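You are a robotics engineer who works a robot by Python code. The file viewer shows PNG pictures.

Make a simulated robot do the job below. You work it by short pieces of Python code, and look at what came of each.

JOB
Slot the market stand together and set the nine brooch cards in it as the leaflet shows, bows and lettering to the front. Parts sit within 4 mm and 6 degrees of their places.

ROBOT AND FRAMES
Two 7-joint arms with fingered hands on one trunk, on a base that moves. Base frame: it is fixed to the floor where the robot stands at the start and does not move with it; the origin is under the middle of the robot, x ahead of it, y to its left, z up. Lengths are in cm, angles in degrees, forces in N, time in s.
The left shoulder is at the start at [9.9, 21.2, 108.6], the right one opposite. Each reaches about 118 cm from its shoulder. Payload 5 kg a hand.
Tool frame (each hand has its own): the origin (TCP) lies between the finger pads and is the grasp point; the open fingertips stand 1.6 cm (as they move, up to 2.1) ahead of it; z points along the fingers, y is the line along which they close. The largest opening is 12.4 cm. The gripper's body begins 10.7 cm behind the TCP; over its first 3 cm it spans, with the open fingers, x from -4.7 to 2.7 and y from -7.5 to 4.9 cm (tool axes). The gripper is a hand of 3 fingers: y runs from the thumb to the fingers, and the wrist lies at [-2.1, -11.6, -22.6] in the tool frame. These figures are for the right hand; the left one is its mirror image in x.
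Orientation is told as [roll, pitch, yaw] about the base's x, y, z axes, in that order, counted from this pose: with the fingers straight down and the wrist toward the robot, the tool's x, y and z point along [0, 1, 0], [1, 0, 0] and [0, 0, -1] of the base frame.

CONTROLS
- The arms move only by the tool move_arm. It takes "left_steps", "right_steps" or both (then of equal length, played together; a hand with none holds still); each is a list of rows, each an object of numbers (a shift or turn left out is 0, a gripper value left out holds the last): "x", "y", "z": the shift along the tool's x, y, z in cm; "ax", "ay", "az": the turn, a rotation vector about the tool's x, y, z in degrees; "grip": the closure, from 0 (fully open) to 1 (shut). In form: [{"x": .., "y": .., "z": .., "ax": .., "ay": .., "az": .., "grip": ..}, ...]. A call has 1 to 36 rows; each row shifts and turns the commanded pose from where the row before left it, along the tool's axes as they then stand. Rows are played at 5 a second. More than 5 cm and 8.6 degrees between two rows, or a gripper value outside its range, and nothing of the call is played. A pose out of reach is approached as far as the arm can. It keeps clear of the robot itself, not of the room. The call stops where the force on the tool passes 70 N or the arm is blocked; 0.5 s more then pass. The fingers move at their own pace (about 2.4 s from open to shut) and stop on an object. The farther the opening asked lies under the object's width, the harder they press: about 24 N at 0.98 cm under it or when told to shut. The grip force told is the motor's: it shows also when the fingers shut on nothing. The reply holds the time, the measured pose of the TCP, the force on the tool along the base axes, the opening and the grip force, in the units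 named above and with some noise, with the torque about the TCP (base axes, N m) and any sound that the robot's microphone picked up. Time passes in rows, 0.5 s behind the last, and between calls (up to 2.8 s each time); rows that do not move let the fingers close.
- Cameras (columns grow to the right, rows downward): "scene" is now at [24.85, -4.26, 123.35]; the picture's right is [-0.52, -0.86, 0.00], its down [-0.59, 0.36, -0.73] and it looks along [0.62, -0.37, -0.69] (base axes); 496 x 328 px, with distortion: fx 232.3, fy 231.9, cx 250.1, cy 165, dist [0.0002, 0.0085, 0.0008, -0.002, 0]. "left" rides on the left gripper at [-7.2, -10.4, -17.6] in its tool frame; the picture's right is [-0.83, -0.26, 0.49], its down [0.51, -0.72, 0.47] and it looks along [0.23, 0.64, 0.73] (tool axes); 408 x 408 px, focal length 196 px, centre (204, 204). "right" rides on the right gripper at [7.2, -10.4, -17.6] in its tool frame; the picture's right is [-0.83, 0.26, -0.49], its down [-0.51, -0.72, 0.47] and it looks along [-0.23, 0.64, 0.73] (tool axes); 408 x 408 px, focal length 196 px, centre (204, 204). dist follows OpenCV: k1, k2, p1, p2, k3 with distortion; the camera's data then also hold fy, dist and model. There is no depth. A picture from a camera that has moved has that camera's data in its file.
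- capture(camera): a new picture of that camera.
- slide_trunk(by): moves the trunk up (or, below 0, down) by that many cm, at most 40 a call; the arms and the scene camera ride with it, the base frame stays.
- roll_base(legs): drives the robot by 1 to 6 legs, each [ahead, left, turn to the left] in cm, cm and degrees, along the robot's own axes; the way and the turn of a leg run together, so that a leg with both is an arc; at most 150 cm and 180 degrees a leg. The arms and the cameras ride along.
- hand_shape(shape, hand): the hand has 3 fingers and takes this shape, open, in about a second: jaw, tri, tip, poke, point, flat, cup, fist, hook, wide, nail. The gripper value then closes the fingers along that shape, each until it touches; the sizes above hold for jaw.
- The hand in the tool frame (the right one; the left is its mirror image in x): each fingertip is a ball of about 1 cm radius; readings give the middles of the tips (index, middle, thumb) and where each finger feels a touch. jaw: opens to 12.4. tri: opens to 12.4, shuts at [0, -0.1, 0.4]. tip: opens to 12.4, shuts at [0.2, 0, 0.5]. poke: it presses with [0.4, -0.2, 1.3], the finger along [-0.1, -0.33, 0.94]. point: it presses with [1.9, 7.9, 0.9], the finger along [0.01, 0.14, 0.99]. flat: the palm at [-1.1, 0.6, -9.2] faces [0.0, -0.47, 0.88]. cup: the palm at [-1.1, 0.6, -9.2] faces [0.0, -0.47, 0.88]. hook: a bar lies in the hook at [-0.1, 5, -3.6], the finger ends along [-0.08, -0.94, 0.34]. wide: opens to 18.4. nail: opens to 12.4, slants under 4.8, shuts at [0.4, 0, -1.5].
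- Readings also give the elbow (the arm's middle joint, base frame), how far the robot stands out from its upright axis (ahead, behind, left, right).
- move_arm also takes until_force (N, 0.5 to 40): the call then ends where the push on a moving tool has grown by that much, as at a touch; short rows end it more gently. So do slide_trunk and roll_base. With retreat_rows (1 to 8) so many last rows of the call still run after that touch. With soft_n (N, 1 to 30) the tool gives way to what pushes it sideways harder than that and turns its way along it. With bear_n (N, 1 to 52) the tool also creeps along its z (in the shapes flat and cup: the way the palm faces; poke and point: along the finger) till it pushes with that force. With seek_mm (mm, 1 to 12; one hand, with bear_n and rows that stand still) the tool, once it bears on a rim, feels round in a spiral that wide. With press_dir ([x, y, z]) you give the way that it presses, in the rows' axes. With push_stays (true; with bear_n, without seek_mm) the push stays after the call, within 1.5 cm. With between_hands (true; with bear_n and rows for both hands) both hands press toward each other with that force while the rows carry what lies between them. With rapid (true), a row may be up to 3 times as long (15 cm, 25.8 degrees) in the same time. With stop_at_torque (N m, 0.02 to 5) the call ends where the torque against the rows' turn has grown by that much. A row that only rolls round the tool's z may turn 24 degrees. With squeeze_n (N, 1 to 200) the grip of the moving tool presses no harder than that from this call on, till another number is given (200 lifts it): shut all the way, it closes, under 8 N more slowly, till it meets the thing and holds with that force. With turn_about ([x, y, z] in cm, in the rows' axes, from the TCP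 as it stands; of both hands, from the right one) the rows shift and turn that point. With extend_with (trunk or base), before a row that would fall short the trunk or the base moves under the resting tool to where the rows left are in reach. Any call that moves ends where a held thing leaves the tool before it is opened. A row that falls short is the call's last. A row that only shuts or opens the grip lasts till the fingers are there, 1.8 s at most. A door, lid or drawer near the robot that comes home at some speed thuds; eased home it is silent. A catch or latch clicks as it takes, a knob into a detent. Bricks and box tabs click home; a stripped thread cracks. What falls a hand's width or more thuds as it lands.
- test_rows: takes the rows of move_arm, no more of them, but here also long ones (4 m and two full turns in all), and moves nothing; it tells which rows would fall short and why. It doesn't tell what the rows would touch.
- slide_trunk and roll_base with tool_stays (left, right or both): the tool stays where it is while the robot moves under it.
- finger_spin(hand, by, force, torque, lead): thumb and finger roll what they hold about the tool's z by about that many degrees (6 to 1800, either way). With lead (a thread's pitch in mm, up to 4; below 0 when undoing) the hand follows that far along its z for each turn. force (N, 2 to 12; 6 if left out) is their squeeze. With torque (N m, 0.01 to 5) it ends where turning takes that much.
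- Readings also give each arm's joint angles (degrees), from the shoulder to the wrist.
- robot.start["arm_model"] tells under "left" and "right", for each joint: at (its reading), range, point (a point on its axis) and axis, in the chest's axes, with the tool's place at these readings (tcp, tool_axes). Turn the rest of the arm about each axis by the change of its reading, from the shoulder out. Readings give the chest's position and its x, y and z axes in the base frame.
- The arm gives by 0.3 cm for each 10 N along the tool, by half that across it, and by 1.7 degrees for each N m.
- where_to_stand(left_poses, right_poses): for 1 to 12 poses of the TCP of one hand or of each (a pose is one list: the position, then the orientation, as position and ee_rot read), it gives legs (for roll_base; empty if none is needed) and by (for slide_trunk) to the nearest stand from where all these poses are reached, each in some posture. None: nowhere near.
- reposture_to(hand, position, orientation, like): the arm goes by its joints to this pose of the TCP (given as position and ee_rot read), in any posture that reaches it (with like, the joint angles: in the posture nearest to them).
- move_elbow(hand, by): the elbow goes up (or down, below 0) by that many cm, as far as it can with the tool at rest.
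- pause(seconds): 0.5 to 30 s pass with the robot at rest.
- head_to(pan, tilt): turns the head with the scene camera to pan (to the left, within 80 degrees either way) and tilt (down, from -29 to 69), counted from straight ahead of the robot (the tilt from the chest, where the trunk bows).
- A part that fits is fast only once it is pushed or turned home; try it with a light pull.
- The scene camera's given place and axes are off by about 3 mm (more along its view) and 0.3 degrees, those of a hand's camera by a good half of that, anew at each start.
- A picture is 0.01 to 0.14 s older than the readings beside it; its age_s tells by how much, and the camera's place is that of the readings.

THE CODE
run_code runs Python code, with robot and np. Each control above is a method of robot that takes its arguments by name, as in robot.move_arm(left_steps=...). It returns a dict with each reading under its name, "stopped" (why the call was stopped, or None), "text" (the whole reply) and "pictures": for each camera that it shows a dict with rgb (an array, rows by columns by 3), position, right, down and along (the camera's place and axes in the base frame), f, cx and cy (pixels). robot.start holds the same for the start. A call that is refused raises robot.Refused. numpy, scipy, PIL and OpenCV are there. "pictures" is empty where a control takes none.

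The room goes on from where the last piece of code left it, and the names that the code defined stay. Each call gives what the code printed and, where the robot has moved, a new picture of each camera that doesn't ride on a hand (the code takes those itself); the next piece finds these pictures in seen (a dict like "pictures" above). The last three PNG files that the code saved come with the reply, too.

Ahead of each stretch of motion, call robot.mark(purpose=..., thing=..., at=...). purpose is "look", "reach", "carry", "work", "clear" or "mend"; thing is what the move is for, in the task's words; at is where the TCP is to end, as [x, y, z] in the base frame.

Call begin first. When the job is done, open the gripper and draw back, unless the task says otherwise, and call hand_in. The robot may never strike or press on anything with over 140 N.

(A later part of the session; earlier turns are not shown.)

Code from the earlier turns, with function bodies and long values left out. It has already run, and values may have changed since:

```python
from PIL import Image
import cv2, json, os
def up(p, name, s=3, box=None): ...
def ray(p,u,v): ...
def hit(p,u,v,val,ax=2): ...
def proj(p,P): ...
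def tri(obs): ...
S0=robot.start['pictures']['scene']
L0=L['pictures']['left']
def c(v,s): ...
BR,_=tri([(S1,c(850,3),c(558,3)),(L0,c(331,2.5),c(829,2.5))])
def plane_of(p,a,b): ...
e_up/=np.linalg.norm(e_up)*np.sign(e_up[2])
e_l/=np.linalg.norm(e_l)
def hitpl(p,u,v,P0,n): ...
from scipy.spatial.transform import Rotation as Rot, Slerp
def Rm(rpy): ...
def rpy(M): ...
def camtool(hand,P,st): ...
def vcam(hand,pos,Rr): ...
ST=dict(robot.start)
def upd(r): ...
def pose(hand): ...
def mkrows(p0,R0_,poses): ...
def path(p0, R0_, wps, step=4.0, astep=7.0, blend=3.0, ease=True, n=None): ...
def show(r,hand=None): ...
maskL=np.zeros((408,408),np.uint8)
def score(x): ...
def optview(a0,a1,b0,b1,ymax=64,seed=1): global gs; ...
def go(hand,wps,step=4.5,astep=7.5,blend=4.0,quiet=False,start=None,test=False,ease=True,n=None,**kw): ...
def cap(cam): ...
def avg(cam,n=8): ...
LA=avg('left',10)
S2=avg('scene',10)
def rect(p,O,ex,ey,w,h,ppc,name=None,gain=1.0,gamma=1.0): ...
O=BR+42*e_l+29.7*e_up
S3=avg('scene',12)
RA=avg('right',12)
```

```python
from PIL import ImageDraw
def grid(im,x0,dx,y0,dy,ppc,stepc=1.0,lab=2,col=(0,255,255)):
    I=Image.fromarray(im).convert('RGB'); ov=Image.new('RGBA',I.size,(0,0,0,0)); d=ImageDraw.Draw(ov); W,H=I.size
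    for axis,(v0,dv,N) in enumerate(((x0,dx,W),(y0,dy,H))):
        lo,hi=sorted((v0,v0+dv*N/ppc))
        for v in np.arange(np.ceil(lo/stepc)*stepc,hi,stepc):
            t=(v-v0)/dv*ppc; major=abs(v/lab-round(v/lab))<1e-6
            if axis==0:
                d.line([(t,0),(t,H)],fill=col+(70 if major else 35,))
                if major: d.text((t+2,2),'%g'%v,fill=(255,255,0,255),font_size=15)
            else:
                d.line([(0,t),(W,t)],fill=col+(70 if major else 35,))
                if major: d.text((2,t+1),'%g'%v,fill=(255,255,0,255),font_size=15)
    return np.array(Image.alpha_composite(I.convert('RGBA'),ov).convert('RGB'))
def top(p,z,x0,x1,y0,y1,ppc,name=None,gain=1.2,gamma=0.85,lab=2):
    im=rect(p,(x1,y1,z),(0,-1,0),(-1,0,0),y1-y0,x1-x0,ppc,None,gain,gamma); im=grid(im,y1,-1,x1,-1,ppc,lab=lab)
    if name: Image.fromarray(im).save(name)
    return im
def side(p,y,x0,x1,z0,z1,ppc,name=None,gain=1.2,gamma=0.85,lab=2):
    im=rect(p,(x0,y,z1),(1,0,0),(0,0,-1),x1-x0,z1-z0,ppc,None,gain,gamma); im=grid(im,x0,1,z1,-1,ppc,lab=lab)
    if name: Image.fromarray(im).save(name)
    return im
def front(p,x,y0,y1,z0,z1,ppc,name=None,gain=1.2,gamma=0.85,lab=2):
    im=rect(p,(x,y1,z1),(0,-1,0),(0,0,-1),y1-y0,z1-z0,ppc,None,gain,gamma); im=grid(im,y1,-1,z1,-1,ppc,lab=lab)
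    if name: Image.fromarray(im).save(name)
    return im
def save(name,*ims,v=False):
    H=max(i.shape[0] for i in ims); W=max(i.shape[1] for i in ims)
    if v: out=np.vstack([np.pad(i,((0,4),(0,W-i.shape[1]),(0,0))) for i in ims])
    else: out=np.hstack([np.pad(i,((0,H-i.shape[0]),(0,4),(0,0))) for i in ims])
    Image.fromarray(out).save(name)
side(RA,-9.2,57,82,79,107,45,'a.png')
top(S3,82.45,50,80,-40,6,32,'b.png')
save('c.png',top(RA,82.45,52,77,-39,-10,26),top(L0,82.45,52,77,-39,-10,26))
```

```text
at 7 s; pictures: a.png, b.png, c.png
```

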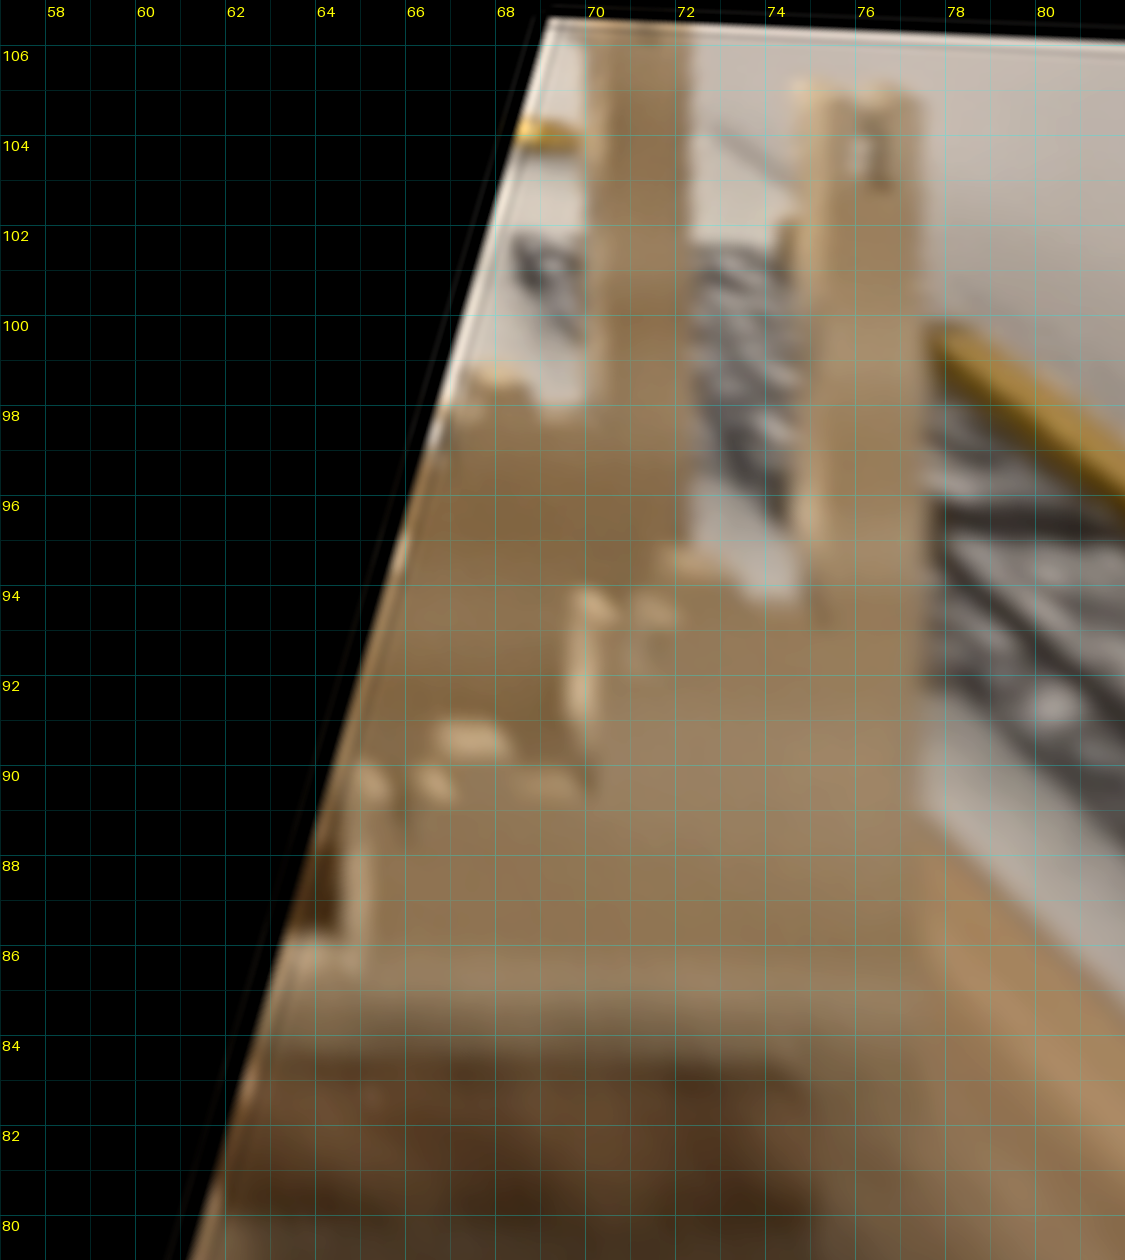

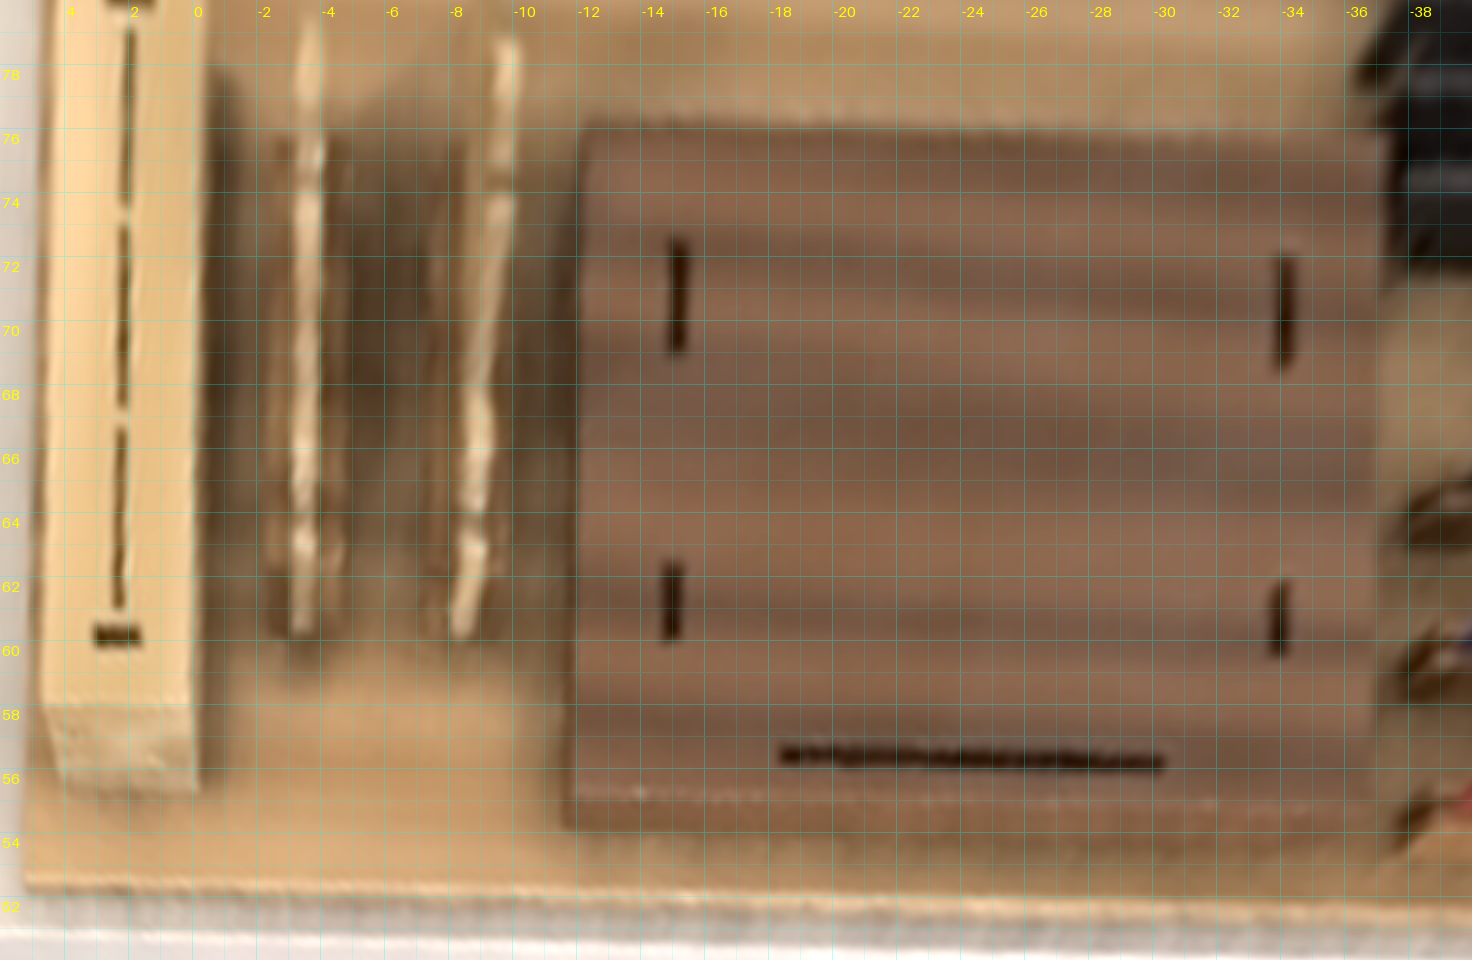

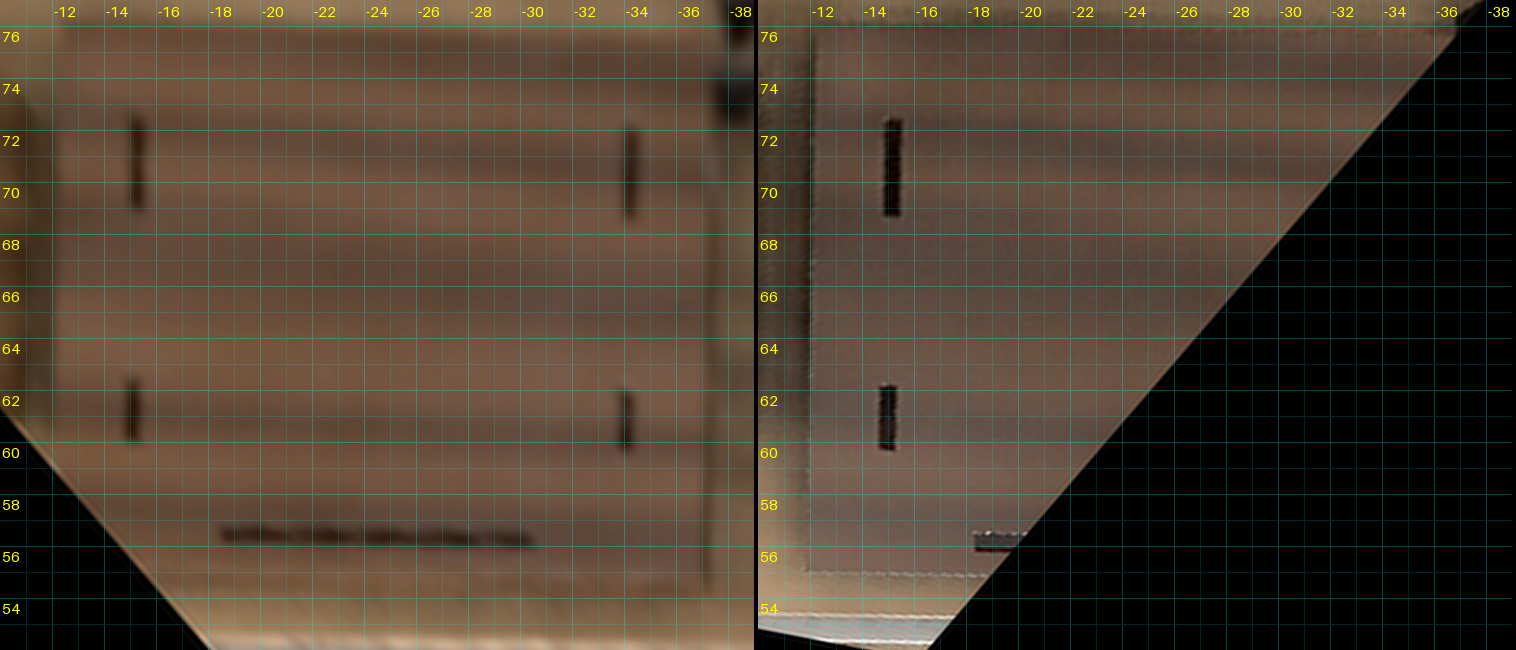

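```python
AM=robot.start['arm_model']
from scipy.optimize import least_squares
def fk(hand,q):
    m=AM[hand]; T=np.eye(4); pts=[]
    for i in range(7):
        a=np.array(m['axis'][i]); p=np.array(m['point'][i]); pts.append(T[:3,:3]@p+T[:3,3])
        Ri=Rot.from_rotvec(a/np.linalg.norm(a)*np.radians(q[i]-m['at'][i])).as_matrix(); Ti=np.eye(4); Ti[:3,:3]=Ri; Ti[:3,3]=p-Ri@p; T=T@Ti
    return T[:3,:3]@np.array(m['tcp'])+T[:3,3], T[:3,:3]@np.array(m['tool_axes']).T, np.array(pts)
def chest(): return np.array(ST['chest position']), np.array(ST['chest axes']).T
cp,cR=chest(); p,Q,pts=fk('left',ST['left_joint angles']); print(cp+cR@p, rpy(cR@Q), cp+cR@pts[3], ST['left_position'])
def ik(hand,pos,Q,cp,cR,q0,ez=None):
    lo,hi=np.array(AM[hand]['range']).T
    def f(q):
        p,Rr,pts=fk(hand,q); e=np.r_[cp+cR@p-pos, 30*Rot.from_matrix((cR@Rr).T@Q).as_rotvec()]
        m=np.maximum(0,20-np.minimum(q-lo,hi-q))
        el=cp+cR@pts[3]
        return np.r_[e,0.004*m,0.002*(el[2]-(ez if ez else cp[2]-5))]
    s=least_squares(f,np.clip(q0,lo+1,hi-1),bounds=(lo,hi),max_nfev=60); q=s.x
    return q,np.linalg.norm(s.fun[:6]),np.minimum(q-lo,hi-q).min(),cp+cR@fk(hand,q)[2][3]
def Rz(a): return Rot.from_euler('z',a,degrees=True).as_matrix()
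def Ry(a): return Rot.from_euler('y',a,degrees=True).as_matrix()
def Rx(a): return Rot.from_euler('x',a,degrees=True).as_matrix()
Qs=Ry(-30)@Rm((0,0,-90))
PL=[((71,-4,91),Qs),((69,-34,97),Qs),((69,2,83),Rm((0,0,-90))),((70,-24,97),Rm((0,0,0))),((60,-24,86),Rm((0,-20,0)))]
PR=[((55,-55,85),Rm((0,0,0))),((79,-48,84),Rm((0,0,0))),((74,-24,108),Rm((0,0,0))),((70,-18,100),Rm((0,0,0))),((56,-24,84),Rm((0,-15,0)))]
for d in [(0,-22,0),(6,-22,0),(0,-22,8),(6,-22,8)]:
    print(d)
    for hand,PP in (('left',PL),('right',PR)):
        for pos,Q in PP:
            q,e,m,el=ik(hand,np.array(pos,float),Q,cp+np.array(d),cR,np.array([100,60,-60,110,70,-70,40.]) if hand=='left' else np.array([90,60,60,110,70,-70,40.]))
            print('  ',hand,pos,q.round(0),round(e,2),round(m),el.round(0))
```

```text
[72.35307617 56.17221369 91.77442142] [-14.89921697 -12.84964301   7.90202916] [ 11.71361663  69.0980392  109.33275929] [72.42, 56.21, 91.6]
(0, -22, 0)
   left (71, -4, 91) [114.  65. -72. 120.  91. -53. -46.] 0.0 24 [ 33.  41. 105.]
   left (69, -34, 97) [120.  29. -71. 116.  69. -66. -13.] 0.0 28 [ 53.  19. 105.]
   left (69, 2, 83) [116.  62. -81. 103. 115. -68. -55.] 0.0 41 [ 35.  40. 105.]
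   left (70, -24, 97) [129.  32. -78. 117.  61. -96.  81.] 0.0 19 [ 52.  21. 111.]
   left (60, -24, 86) [ 136.   29. -107.  140.   33.  -98.  114.] 0.0 4 [ 53.  19. 115.]
   right (55, -55, 85) [ 45.  79.  -6. 143.  56. -78.  54.] 0.0 1 [ 15. -90. 100.]
   right (79, -48, 84) [ 79.  40. -26. 111.  38. -95.  33.] 0.0 20 [ 38. -73.  83.]
   right (74, -24, 108) [136.  33. -74. 109.  69. -97.  71.] 0.0 18 [ 51. -67. 117.]
   right (70, -18, 100) [132.  29. -79. 115.  64. -97.  82.] 0.0 18 [ 53. -63. 114.]
   right (56, -24, 84) [ 107.   36.  -82.  144.   26. -110.   92.] 1.02 0 [ 49. -68.  96.]
(6, -22, 0)
   left (71, -4, 91) [112.  69. -69. 128.  89. -53. -42.] 0.0 16 [ 36.  43. 105.]
   left (69, -34, 97) [120.  30. -71. 124.  66. -69.  -5.] 0.0 20 [ 59.  20. 105.]
   left (69, 2, 83) [114.  67. -79. 112. 114. -66. -51.] 0.0 32 [ 37.  42. 105.]
   left (70, -24, 97) [133.  33. -82. 125.  64. -97.  89.] 0.0 18 [ 58.  22. 114.]
   left (60, -24, 86) [ 139.   23. -110.  144.   38. -104.  122.] 1.61 0 [ 60.  15. 117.]
   right (55, -55, 85) [  39.   53.   14.  144.   57. -102.   35.] 3.51 0 [ 21. -82.  81.]
   right (79, -48, 84) [ 80.  51. -35. 120.  45. -91.  45.] 0.0 24 [ 40. -79.  88.]
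   right (74, -24, 108) [140.  36. -77. 117.  73. -98.  78.] 0.0 17 [ 55. -68. 119.]
   right (70, -18, 100) [137.  30. -82. 123.  68. -97.  90.] 0.0 18 [ 58. -64. 117.]
   right (56, -24, 84) [ 116.   29.  -90.  144.   35. -115.  103.] 5.17 0 [ 59. -63. 101.]
(0, -22, 8)
   left (71, -4, 91) [116.  65. -84. 119.  87. -43. -47.] 0.0 25 [ 33.  41. 113.]
   left (69, -34, 97) [120.  31. -82. 117.  63. -57.  -9.] 0.0 27 [ 52.  21. 113.]
   left (69, 2, 83) [116.  61. -90. 101. 115. -60. -60.] 0.0 43 [ 36.  39. 112.]
   left (70, -24, 97) [120.  32. -79. 119.  52. -95.  82.] 0.0 20 [ 52.  21. 113.]
   left (60, -24, 86) [ 122.   30. -107.  137.   19. -101.  109.] 0.0 7 [ 53.  20. 112.]
   right (55, -55, 85) [ 33.  61.   1. 141.  43. -84.  43.] 0.0 3 [ 12. -85.  93.]
   right (79, -48, 84) [ 73.  41. -29. 110.  35. -87.  35.] 0.0 28 [ 34. -73.  89.]
   right (74, -24, 108) [127.  34. -74. 113.  61. -96.  73.] 0.0 19 [ 51. -67. 118.]
   right (70, -18, 100) [124.  29. -80. 117.  55. -96.  83.] 0.0 19 [ 53. -64. 116.]
   right (56, -24, 84) [ 37.  -2. -30. 143. -24. -96.  16.] 0.0 1 [ 14. -39.  69.]
(6, -22, 8)
   left (71, -4, 91) [114.  70. -83. 128.  82. -43. -42.] 0.0 16 [ 35.  43. 113.]
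   left (69, -34, 97) [120.  32. -82. 125.  59. -60.  -1.] 0.0 19 [ 58.  22. 113.]
   left (69, 2, 83) [115.  67. -90. 111. 113. -58. -56.] 0.0 33 [ 38.  42. 112.]
   left (70, -24, 97) [125.  33. -85. 127.  55. -96.  91.] 0.0 17 [ 58.  22. 116.]
   left (60, -24, 86) [ 126.   25. -114.  144.   22. -107.  120.] 0.01 0 [ 61.  16. 115.]
   right (55, -55, 85) [  31.   35.   16.  144.   40. -102.   20.] 2.64 0 [ 16. -72.  78.]
   right (79, -48, 84) [ 65.  42. -23. 119.  34. -91.  35.] 0.0 24 [ 36. -74.  86.]
   right (74, -24, 108) [132.  37. -77. 121.  65. -97.  80.] 0.0 18 [ 56. -69. 121.]
   right (70, -18, 100) [129.  30. -85. 125.  59. -96.  92.] 0.0 19 [ 59. -64. 119.]
   right (56, -24, 84) [  50.   16.  -49.  144.  -21. -109.   41.] 3.22 0 [ 29. -53.  72.]
at 7 s; pictures: none, as the robot has not moved
```

```python
for d in [(0,0,0),(-8,0,0),(-8,-12,0),(-8,-24,0),(-8,-24,8),(-14,-24,0),(-14,-24,8),(-8,-32,4)]:
    out=[]
    for hand,PP in (('left',PL),('right',PR)):
        for pos,Q in PP:
            q,e,m,el=ik(hand,np.array(pos,float),Q,cp+np.array(d),cR,np.array([100,60,-60,110,70,-70,40.]) if hand=='left' else np.array([90,60,-60,110,70,-70,40.]))
            out.append('%d%s(%d,%d,%d)'%(m,'!' if e>0.1 else '',*el))
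    print(d,out)
```

```text
(0, 0, 0) ['25(48,49,104)', '25(57,20,105)', '39(47,50,104)', '18(57,22,114)', '16(56,16,119)', '19(2,-67,120)', '43(26,-65,102)', '19(40,-58,109)', '19(41,-57,106)', '0!(22,-63,89)']
(-8, 0, 0) ['38(42,46,104)', '24(49,19,106)', '49(42,47,104)', '18(49,20,109)', '17(49,20,111)', '28(0,-69,110)', '51(25,-62,101)', '19(36,-54,107)', '21(36,-54,104)', '3(19,-65,104)']
(-8, -12, 0) ['35(35,42,104)', '38(48,18,105)', '48(36,41,104)', '19(48,20,108)', '18(48,21,109)', '17(6,-80,106)', '48(29,-72,101)', '18(41,-59,110)', '19(42,-58,107)', '3(31,-69,100)']
(-8, -24, 0) ['37(28,36,104)', '38(45,17,104)', '42(31,34,104)', '19(44,18,106)', '12(42,22,104)', '10(15,-91,104)', '43(34,-79,102)', '18(45,-63,113)', '18(47,-61,110)', '9(42,-70,105)']
(-8, -24, 8) ['37(28,36,112)', '37(44,18,112)', '45(32,33,111)', '26(44,19,112)', '14(43,21,112)', '12(15,-90,111)', '46(33,-78,104)', '19(45,-64,115)', '21(46,-61,112)', '11(41,-70,107)']
(-14, -24, 0) ['47(26,33,104)', '48(40,15,104)', '39(30,30,104)', '21(39,15,104)', '20(36,22,104)', '19(13,-89,103)', '42(31,-75,98)', '18(41,-59,111)', '19(41,-58,107)', '16(36,-70,104)']
(-14, -24, 8) ['47(26,34,112)', '47(39,16,112)', '42(30,30,111)', '30(39,17,112)', '22(37,21,112)', '20(13,-89,109)', '48(31,-75,104)', '20(41,-60,112)', '25(41,-59,112)', '19(35,-70,105)']
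(-8, -32, 4) ['40(24,31,108)', '34(40,16,108)', '42(29,28,108)', '25(40,17,108)', '9(36,21,108)', '9(22,-96,106)', '39(37,-82,100)', '18(48,-65,115)', '19(48,-62,112)', '16(47,-68,110)']
at 7 s; pictures: none, as the robot has not moved
```

```python
print('dresser foot',hit(S0,c(1392,3),c(690,3),0),hit(S0,c(1090,3),c(470,3),0),'leg',hit(S0,c(1400,3),c(850,3),0))
o,d=ray(S0,c(1213,3),c(115,3)); print('dresser top corner ray',[ (o+d*t).round(0) for t in (120,140,160)])
print(hit(S0,c(1420,3),c(984,3),0),hit(S0,c(1480,3),c(860,3),0),hit(S0,c(1480,3),c(860,3),30))
up(S3,'a.png',3)
```

```text
dresser foot [ 2.27590490e+01 -1.51609644e+02  1.42108547e-14] [ 9.80945786e+01 -1.54597934e+02 -1.42108547e-14] leg [   6.92034948 -119.97588044    0.        ]
dresser top corner ray [array([  80., -108.,   97.]), array([  89., -125.,   93.]), array([  98., -142.,   88.])]
[  -3.70695385 -101.98287604    0.        ] [  -0.32856027 -129.47660059    0.        ] [  5.79512686 -99.02262396  30.        ]
at 7 s; pictures: a.png
```

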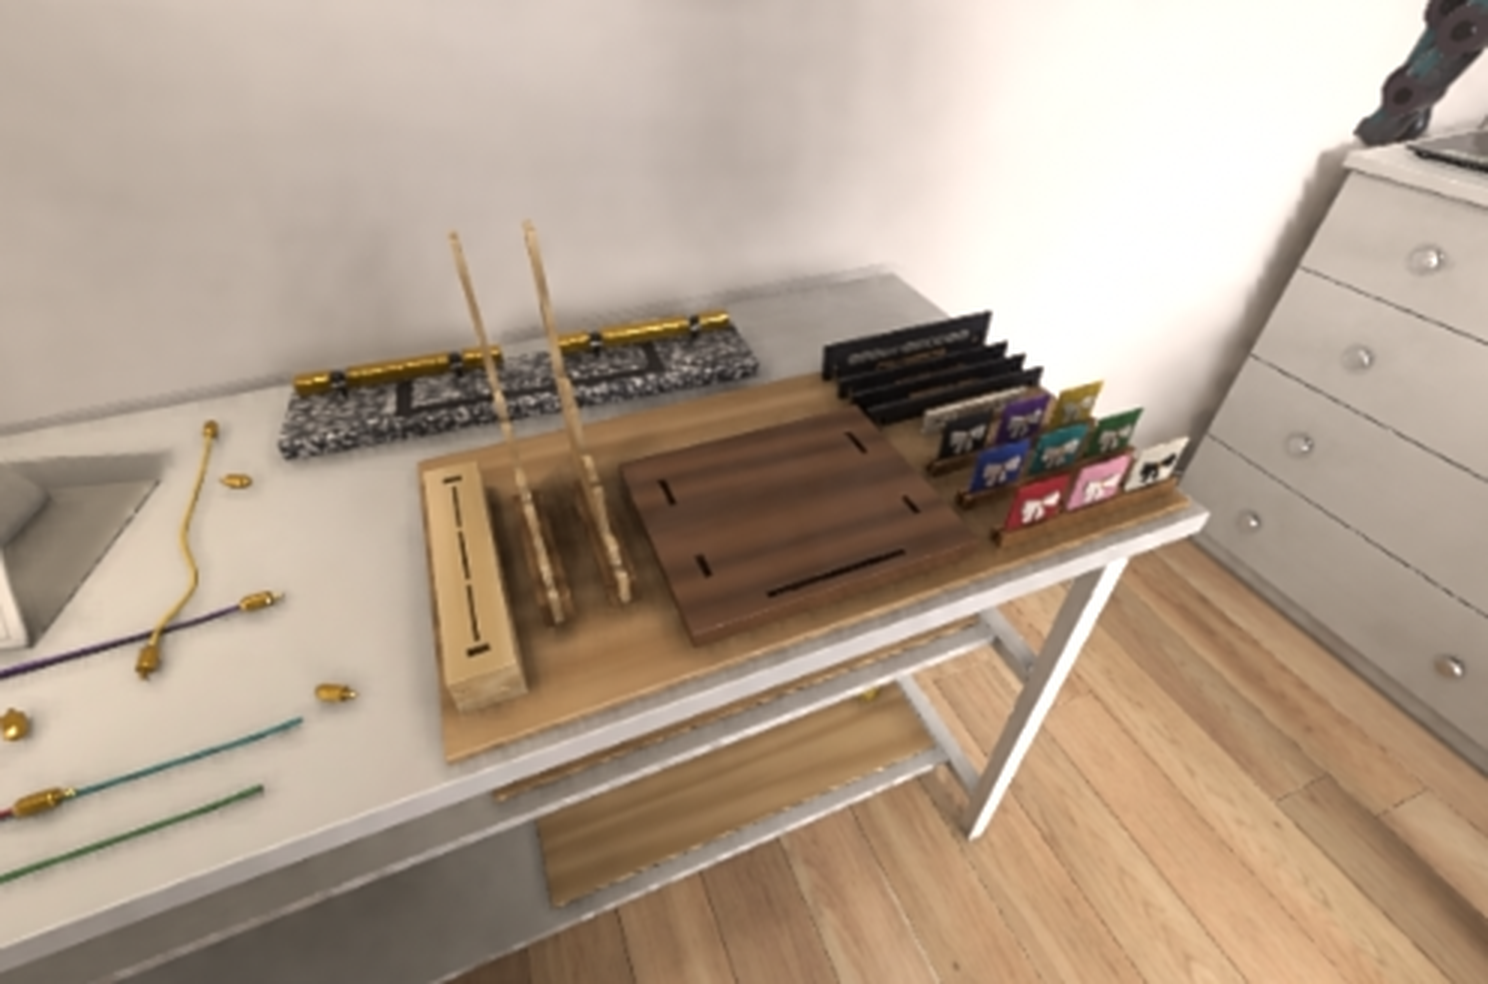

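```python
robot.mark(purpose='reach',thing='side panel',at=[60.4,34.2,91.6])
r=upd(robot.roll_base(legs=[[-12,-22,0]]))
show(r); print(r['robot x, y, heading'])
r=upd(robot.head_to(pan=-3,tilt=36))
S4=avg('scene',12); RB=avg('right',8); LB=avg('left',8)
print({k:v for k,v in S4.items() if k!='rgb'})
up(S4,'a.png',6,(120,80,380,240)); up(LB,'b.png',3); up(RB,'c.png',3)
```

```text
left pos [60.2, 34.55, 91.71] rot [-14.8, -12.8, 8.1] F [0.1, -0.1, -0.1] M [-0.01, 0.01, 0.01] gap 12.38 gf 0.1
   joints [102.3, 92.2, -65.1, 106.2, 82.5, -39.4, 29.6] elbow [-0.34, 47.37, 109.27]
right pos [31.34, -75.72, 113.23] rot [0.1, 0.0, 0.0] F [0.4, -0.3, -0.6] M [-0.02, 0.0, -0.03] gap 12.33 gf 0.1
   joints [13.1, 76.4, 77.1, 124.1, 93.5, -107.2, 21.8] elbow [-4.5, -90.33, 100.89]
t 10.2 stopped None []
[-12.48, -22.05, -0.1]
{'position': array([ 14.4 , -22.17, 124.23]), 'right': array([-0.0501, -0.9987,  0.    ]), 'down': array([-0.5864,  0.0294, -0.8095]), 'along': array([ 0.8085, -0.0406, -0.5871]), 'f': 232.3, 'cx': 250.1, 'cy': 165.0, 'fy': 231.9, 'dist': array([ 0.0002,  0.0085,  0.0008, -0.002 ,  0.    ]), 'model': 'radial', 'age_s': 0.026}
at 11 s; pictures: scene, a.png, b.png, c.png
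```

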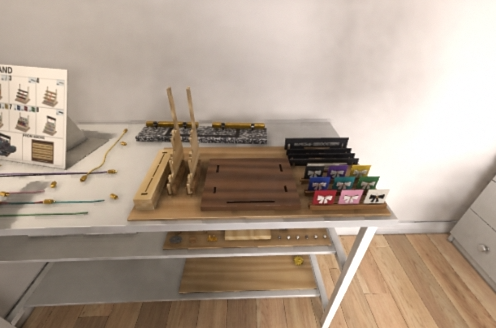

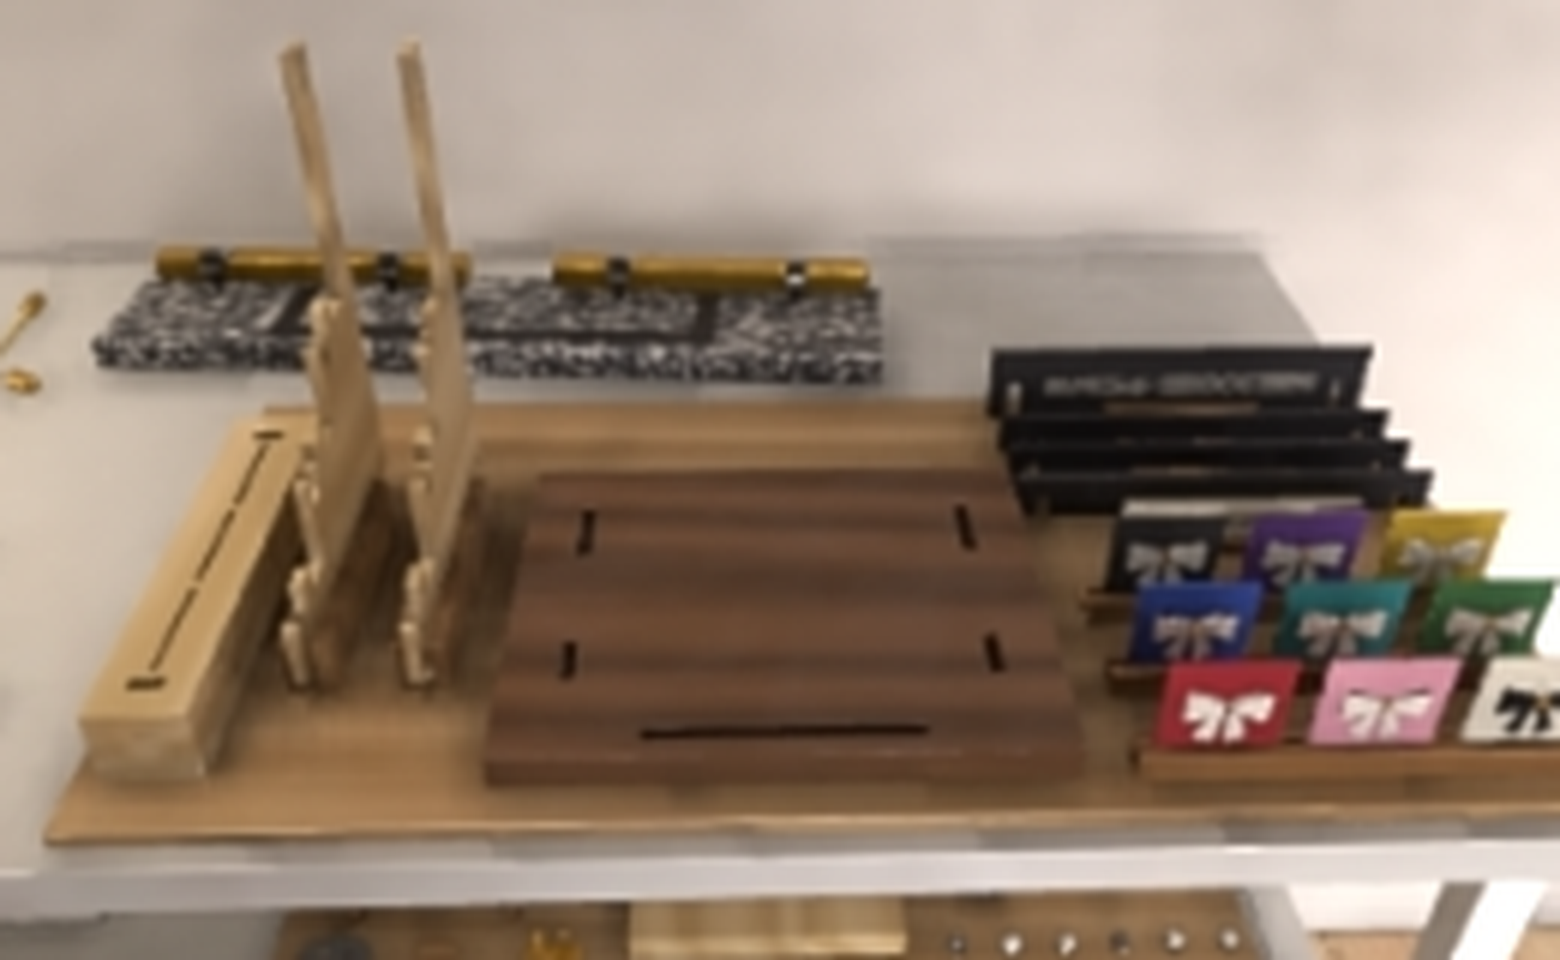

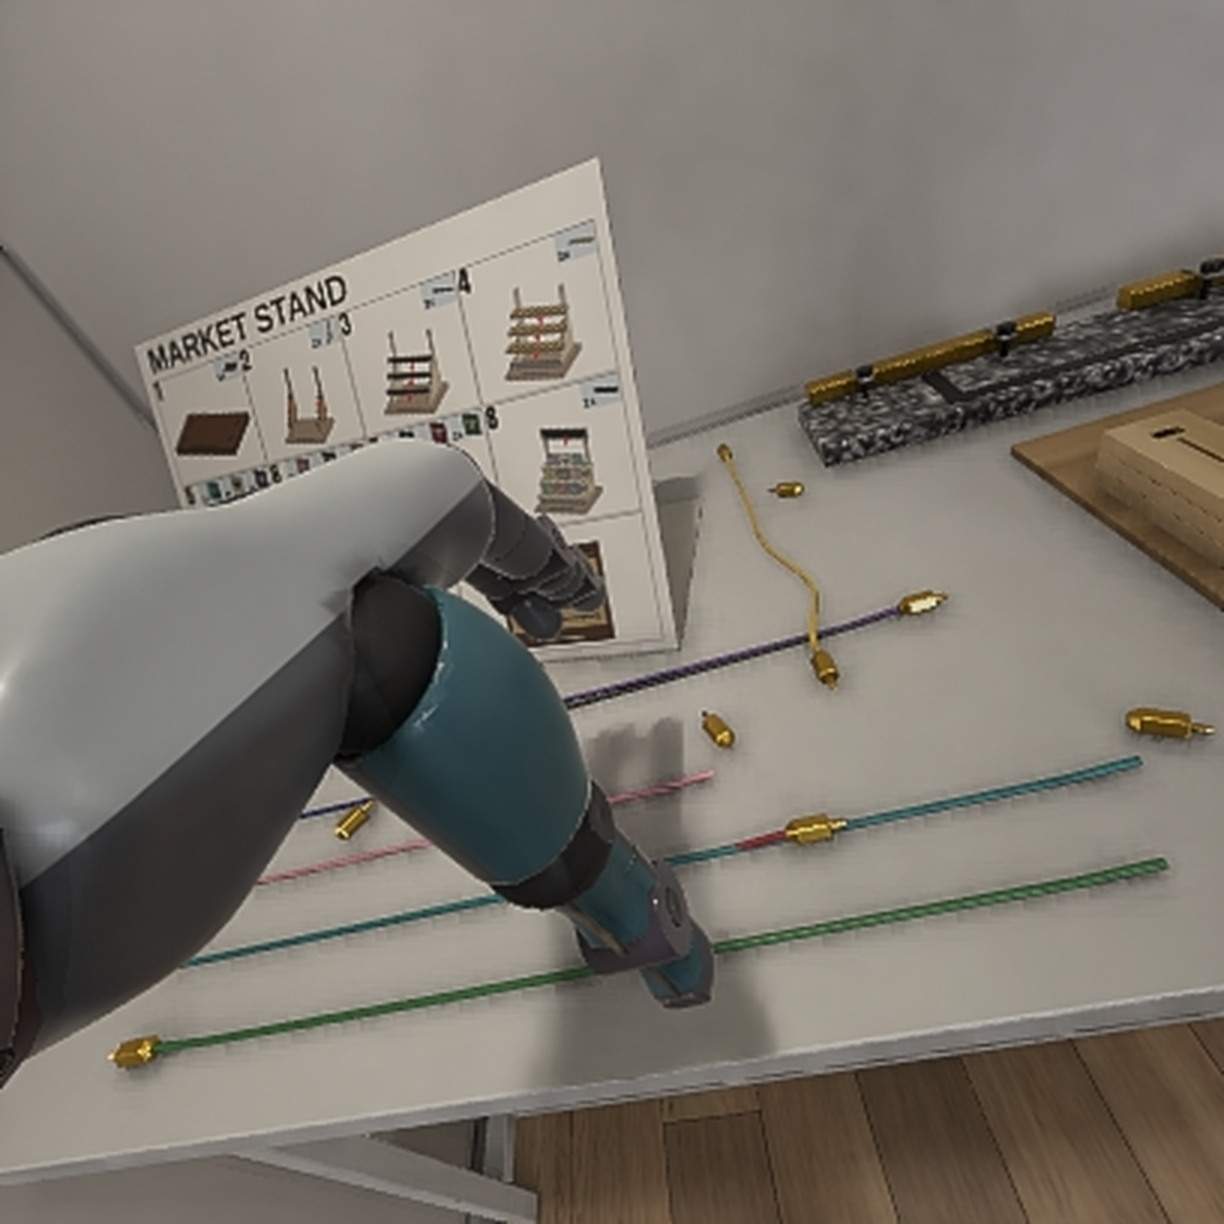

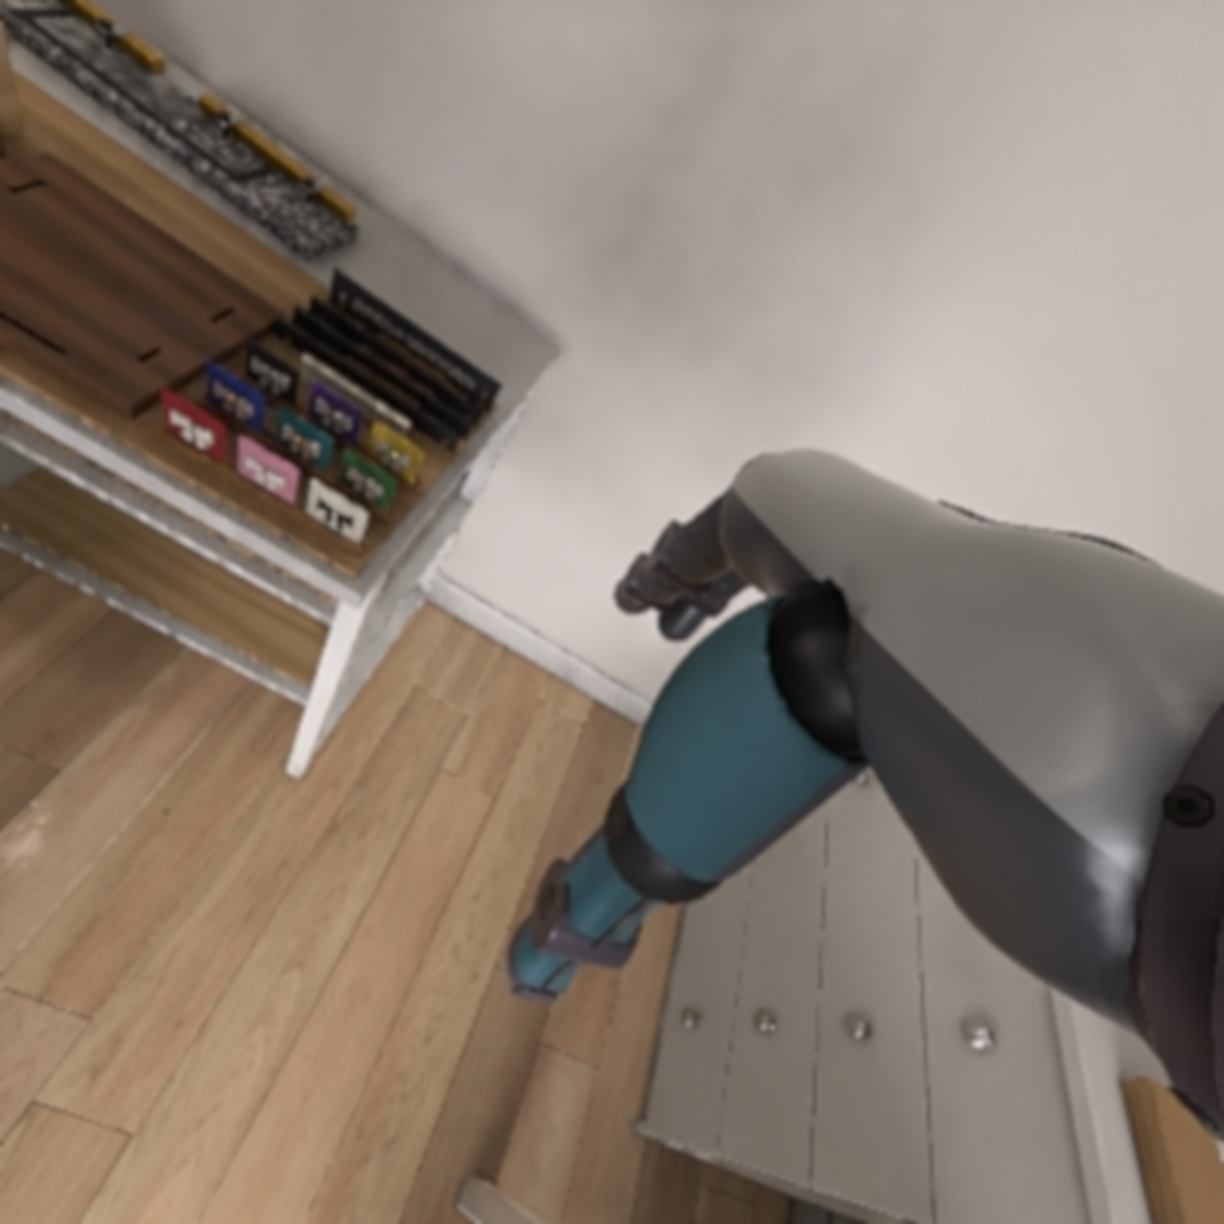

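```python
top(S4,82.45,50,86,-62,6,22,'a.png')
KY=-1.3
Qs=Rz(KY)@Ry(-25)@Rm((0,0,-90))
pts=np.array([(x,-3.5,z) for x,z in [(60,82),(60,86),(65,90),(70,94),(75,105),(77.5,105),(77.5,82),(68,84),(73,90),(76,98)]]+[(61,-15,82.4),(71,-15,82.4),(61,-34,82.4),(71,-34,82.4)])
p0,Q0=pose('left'); sl=Slerp([0,1],Rot.from_matrix([Q0,Qs]))
for pos in [(64,16,97),(66,12,98),(68,10,99),(66,8,99),(68,6,100)]:
  for s in (0.4,0.55,0.7,0.85):
    v=vcam('left',pos,sl(s).as_matrix()); uv=proj(v,pts); ii=np.clip(uv,0,407).astype(int)
    ok=((uv>2)&(uv<406)).all(1)&(maskL[ii[:,1],ii[:,0]]==0)
    print(pos,s,v['position'].round(0),''.join('#' if o else '.' for o in ok), uv.min(0).round(0),uv.max(0).round(0))
```

```text
(64, 16, 97) 0.4 [ 47.  17. 110.] ############.# [204.  76.] [421. 201.]
(64, 16, 97) 0.55 [ 47.  20. 110.] ############## [171.  69.] [348. 189.]
(64, 16, 97) 0.7 [ 47.  22. 109.] ############## [143.  75.] [299. 194.]
(64, 16, 97) 0.85 [ 48.  25. 110.] ####..###.#### [120.  88.] [271. 203.]
(66, 12, 98) 0.4 [ 49.  13. 111.] ############.# [199.  92.] [429. 230.]
(66, 12, 98) 0.55 [ 49.  16. 111.] ############## [170.  80.] [358. 205.]
(66, 12, 98) 0.7 [ 49.  18. 110.] #####.######## [146.  81.] [316. 208.]
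(66, 12, 98) 0.85 [ 50.  21. 111.] ####..###.#### [125.  91.] [290. 214.]
(68, 10, 99) 0.4 [ 51.  11. 112.] ############.# [201. 101.] [442. 250.]
(68, 10, 99) 0.55 [ 51.  14. 112.] ############## [175.  85.] [370. 217.]
(68, 10, 99) 0.7 [ 51.  16. 111.] #####.######## [153.  83.] [333. 216.]
(68, 10, 99) 0.85 [ 52.  19. 112.] ####..###.#### [134.  91.] [307. 219.]
(66, 8, 99) 0.4 [ 49.   9. 112.] ############.# [187. 111.] [421. 256.]
(66, 8, 99) 0.55 [ 49.  12. 112.] ############## [163.  96.] [357. 228.]
(66, 8, 99) 0.7 [ 49.  14. 111.] ####..###.#### [143.  94.] [321. 226.]
(66, 8, 99) 0.85 [ 50.  17. 112.] ####..###.#### [127. 101.] [300. 231.]
(68, 6, 100) 0.4 [ 51.   7. 113.] ############.# [189. 122.] [434. 279.]
(68, 6, 100) 0.55 [ 51.  10. 113.] ############## [168. 102.] [369. 245.]
(68, 6, 100) 0.7 [ 51.  12. 112.] ####..###.#### [150.  96.] [339. 235.]
(68, 6, 100) 0.85 [ 52.  15. 113.] ####..###.#### [136. 101.] [319. 237.]
at 11 s; pictures: a.png
```

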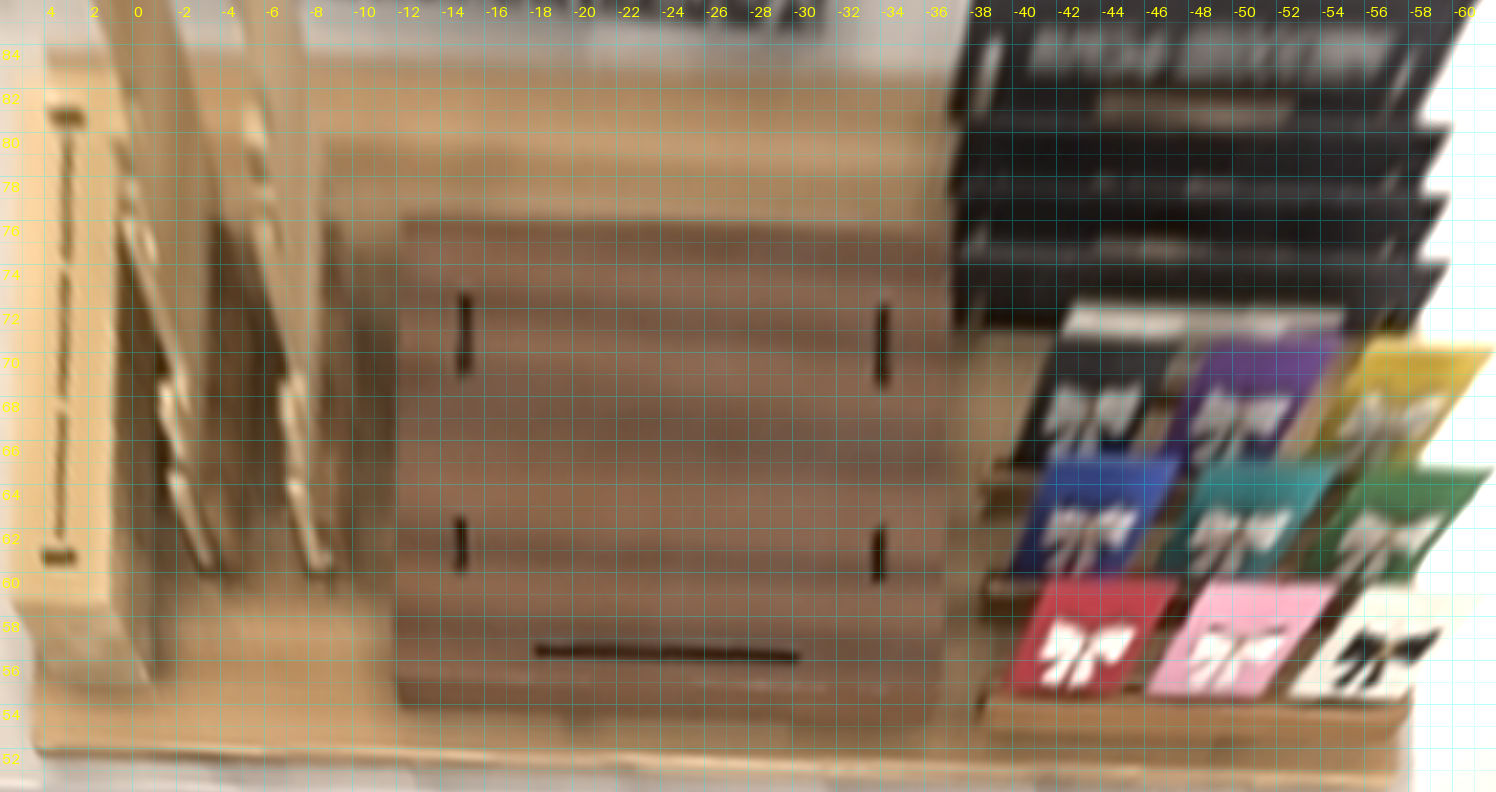

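```python
Qv=sl(0.58).as_matrix()
robot.mark(purpose='reach',thing='side panel',at=[66,10,98])
r=go('left',[((66,10,98),Qv,0.8)])
print(r['left_fingertips'])
LC=avg('left',10); up(LC,'a.png',3.6)
print(camtool('left',LC,ST))
```

```text
left pos [65.88, 10.16, 98.05] rot [11.8, -14.1, -51.4] F [-0.4, 0.3, 0.0] M [-0.02, -0.02, -0.01] gap 2.62 gf 0.0
   joints [111.6, 69.8, -60.7, 106.8, 93.3, -54.0, -19.2] elbow [16.8, 43.31, 104.43]
t 13.7 stopped None ["left joints allow a turn about the tool's z of: [160.0, -170.0]"]
[[-0.79, 2.11, 0.49], [1.56, 2.23, 0.51], [0.03, -2.25, 0.28]]
{'p': array([ -7.2521788 , -10.42396376, -17.69350961]), 'r': array([-0.83018552, -0.26040407,  0.49275184]), 'd': array([ 0.5064492 , -0.72195232,  0.47164468]), 'a': array([0.23290254, 0.64106497, 0.73128635])}
at 14 s; pictures: scene, a.png
```

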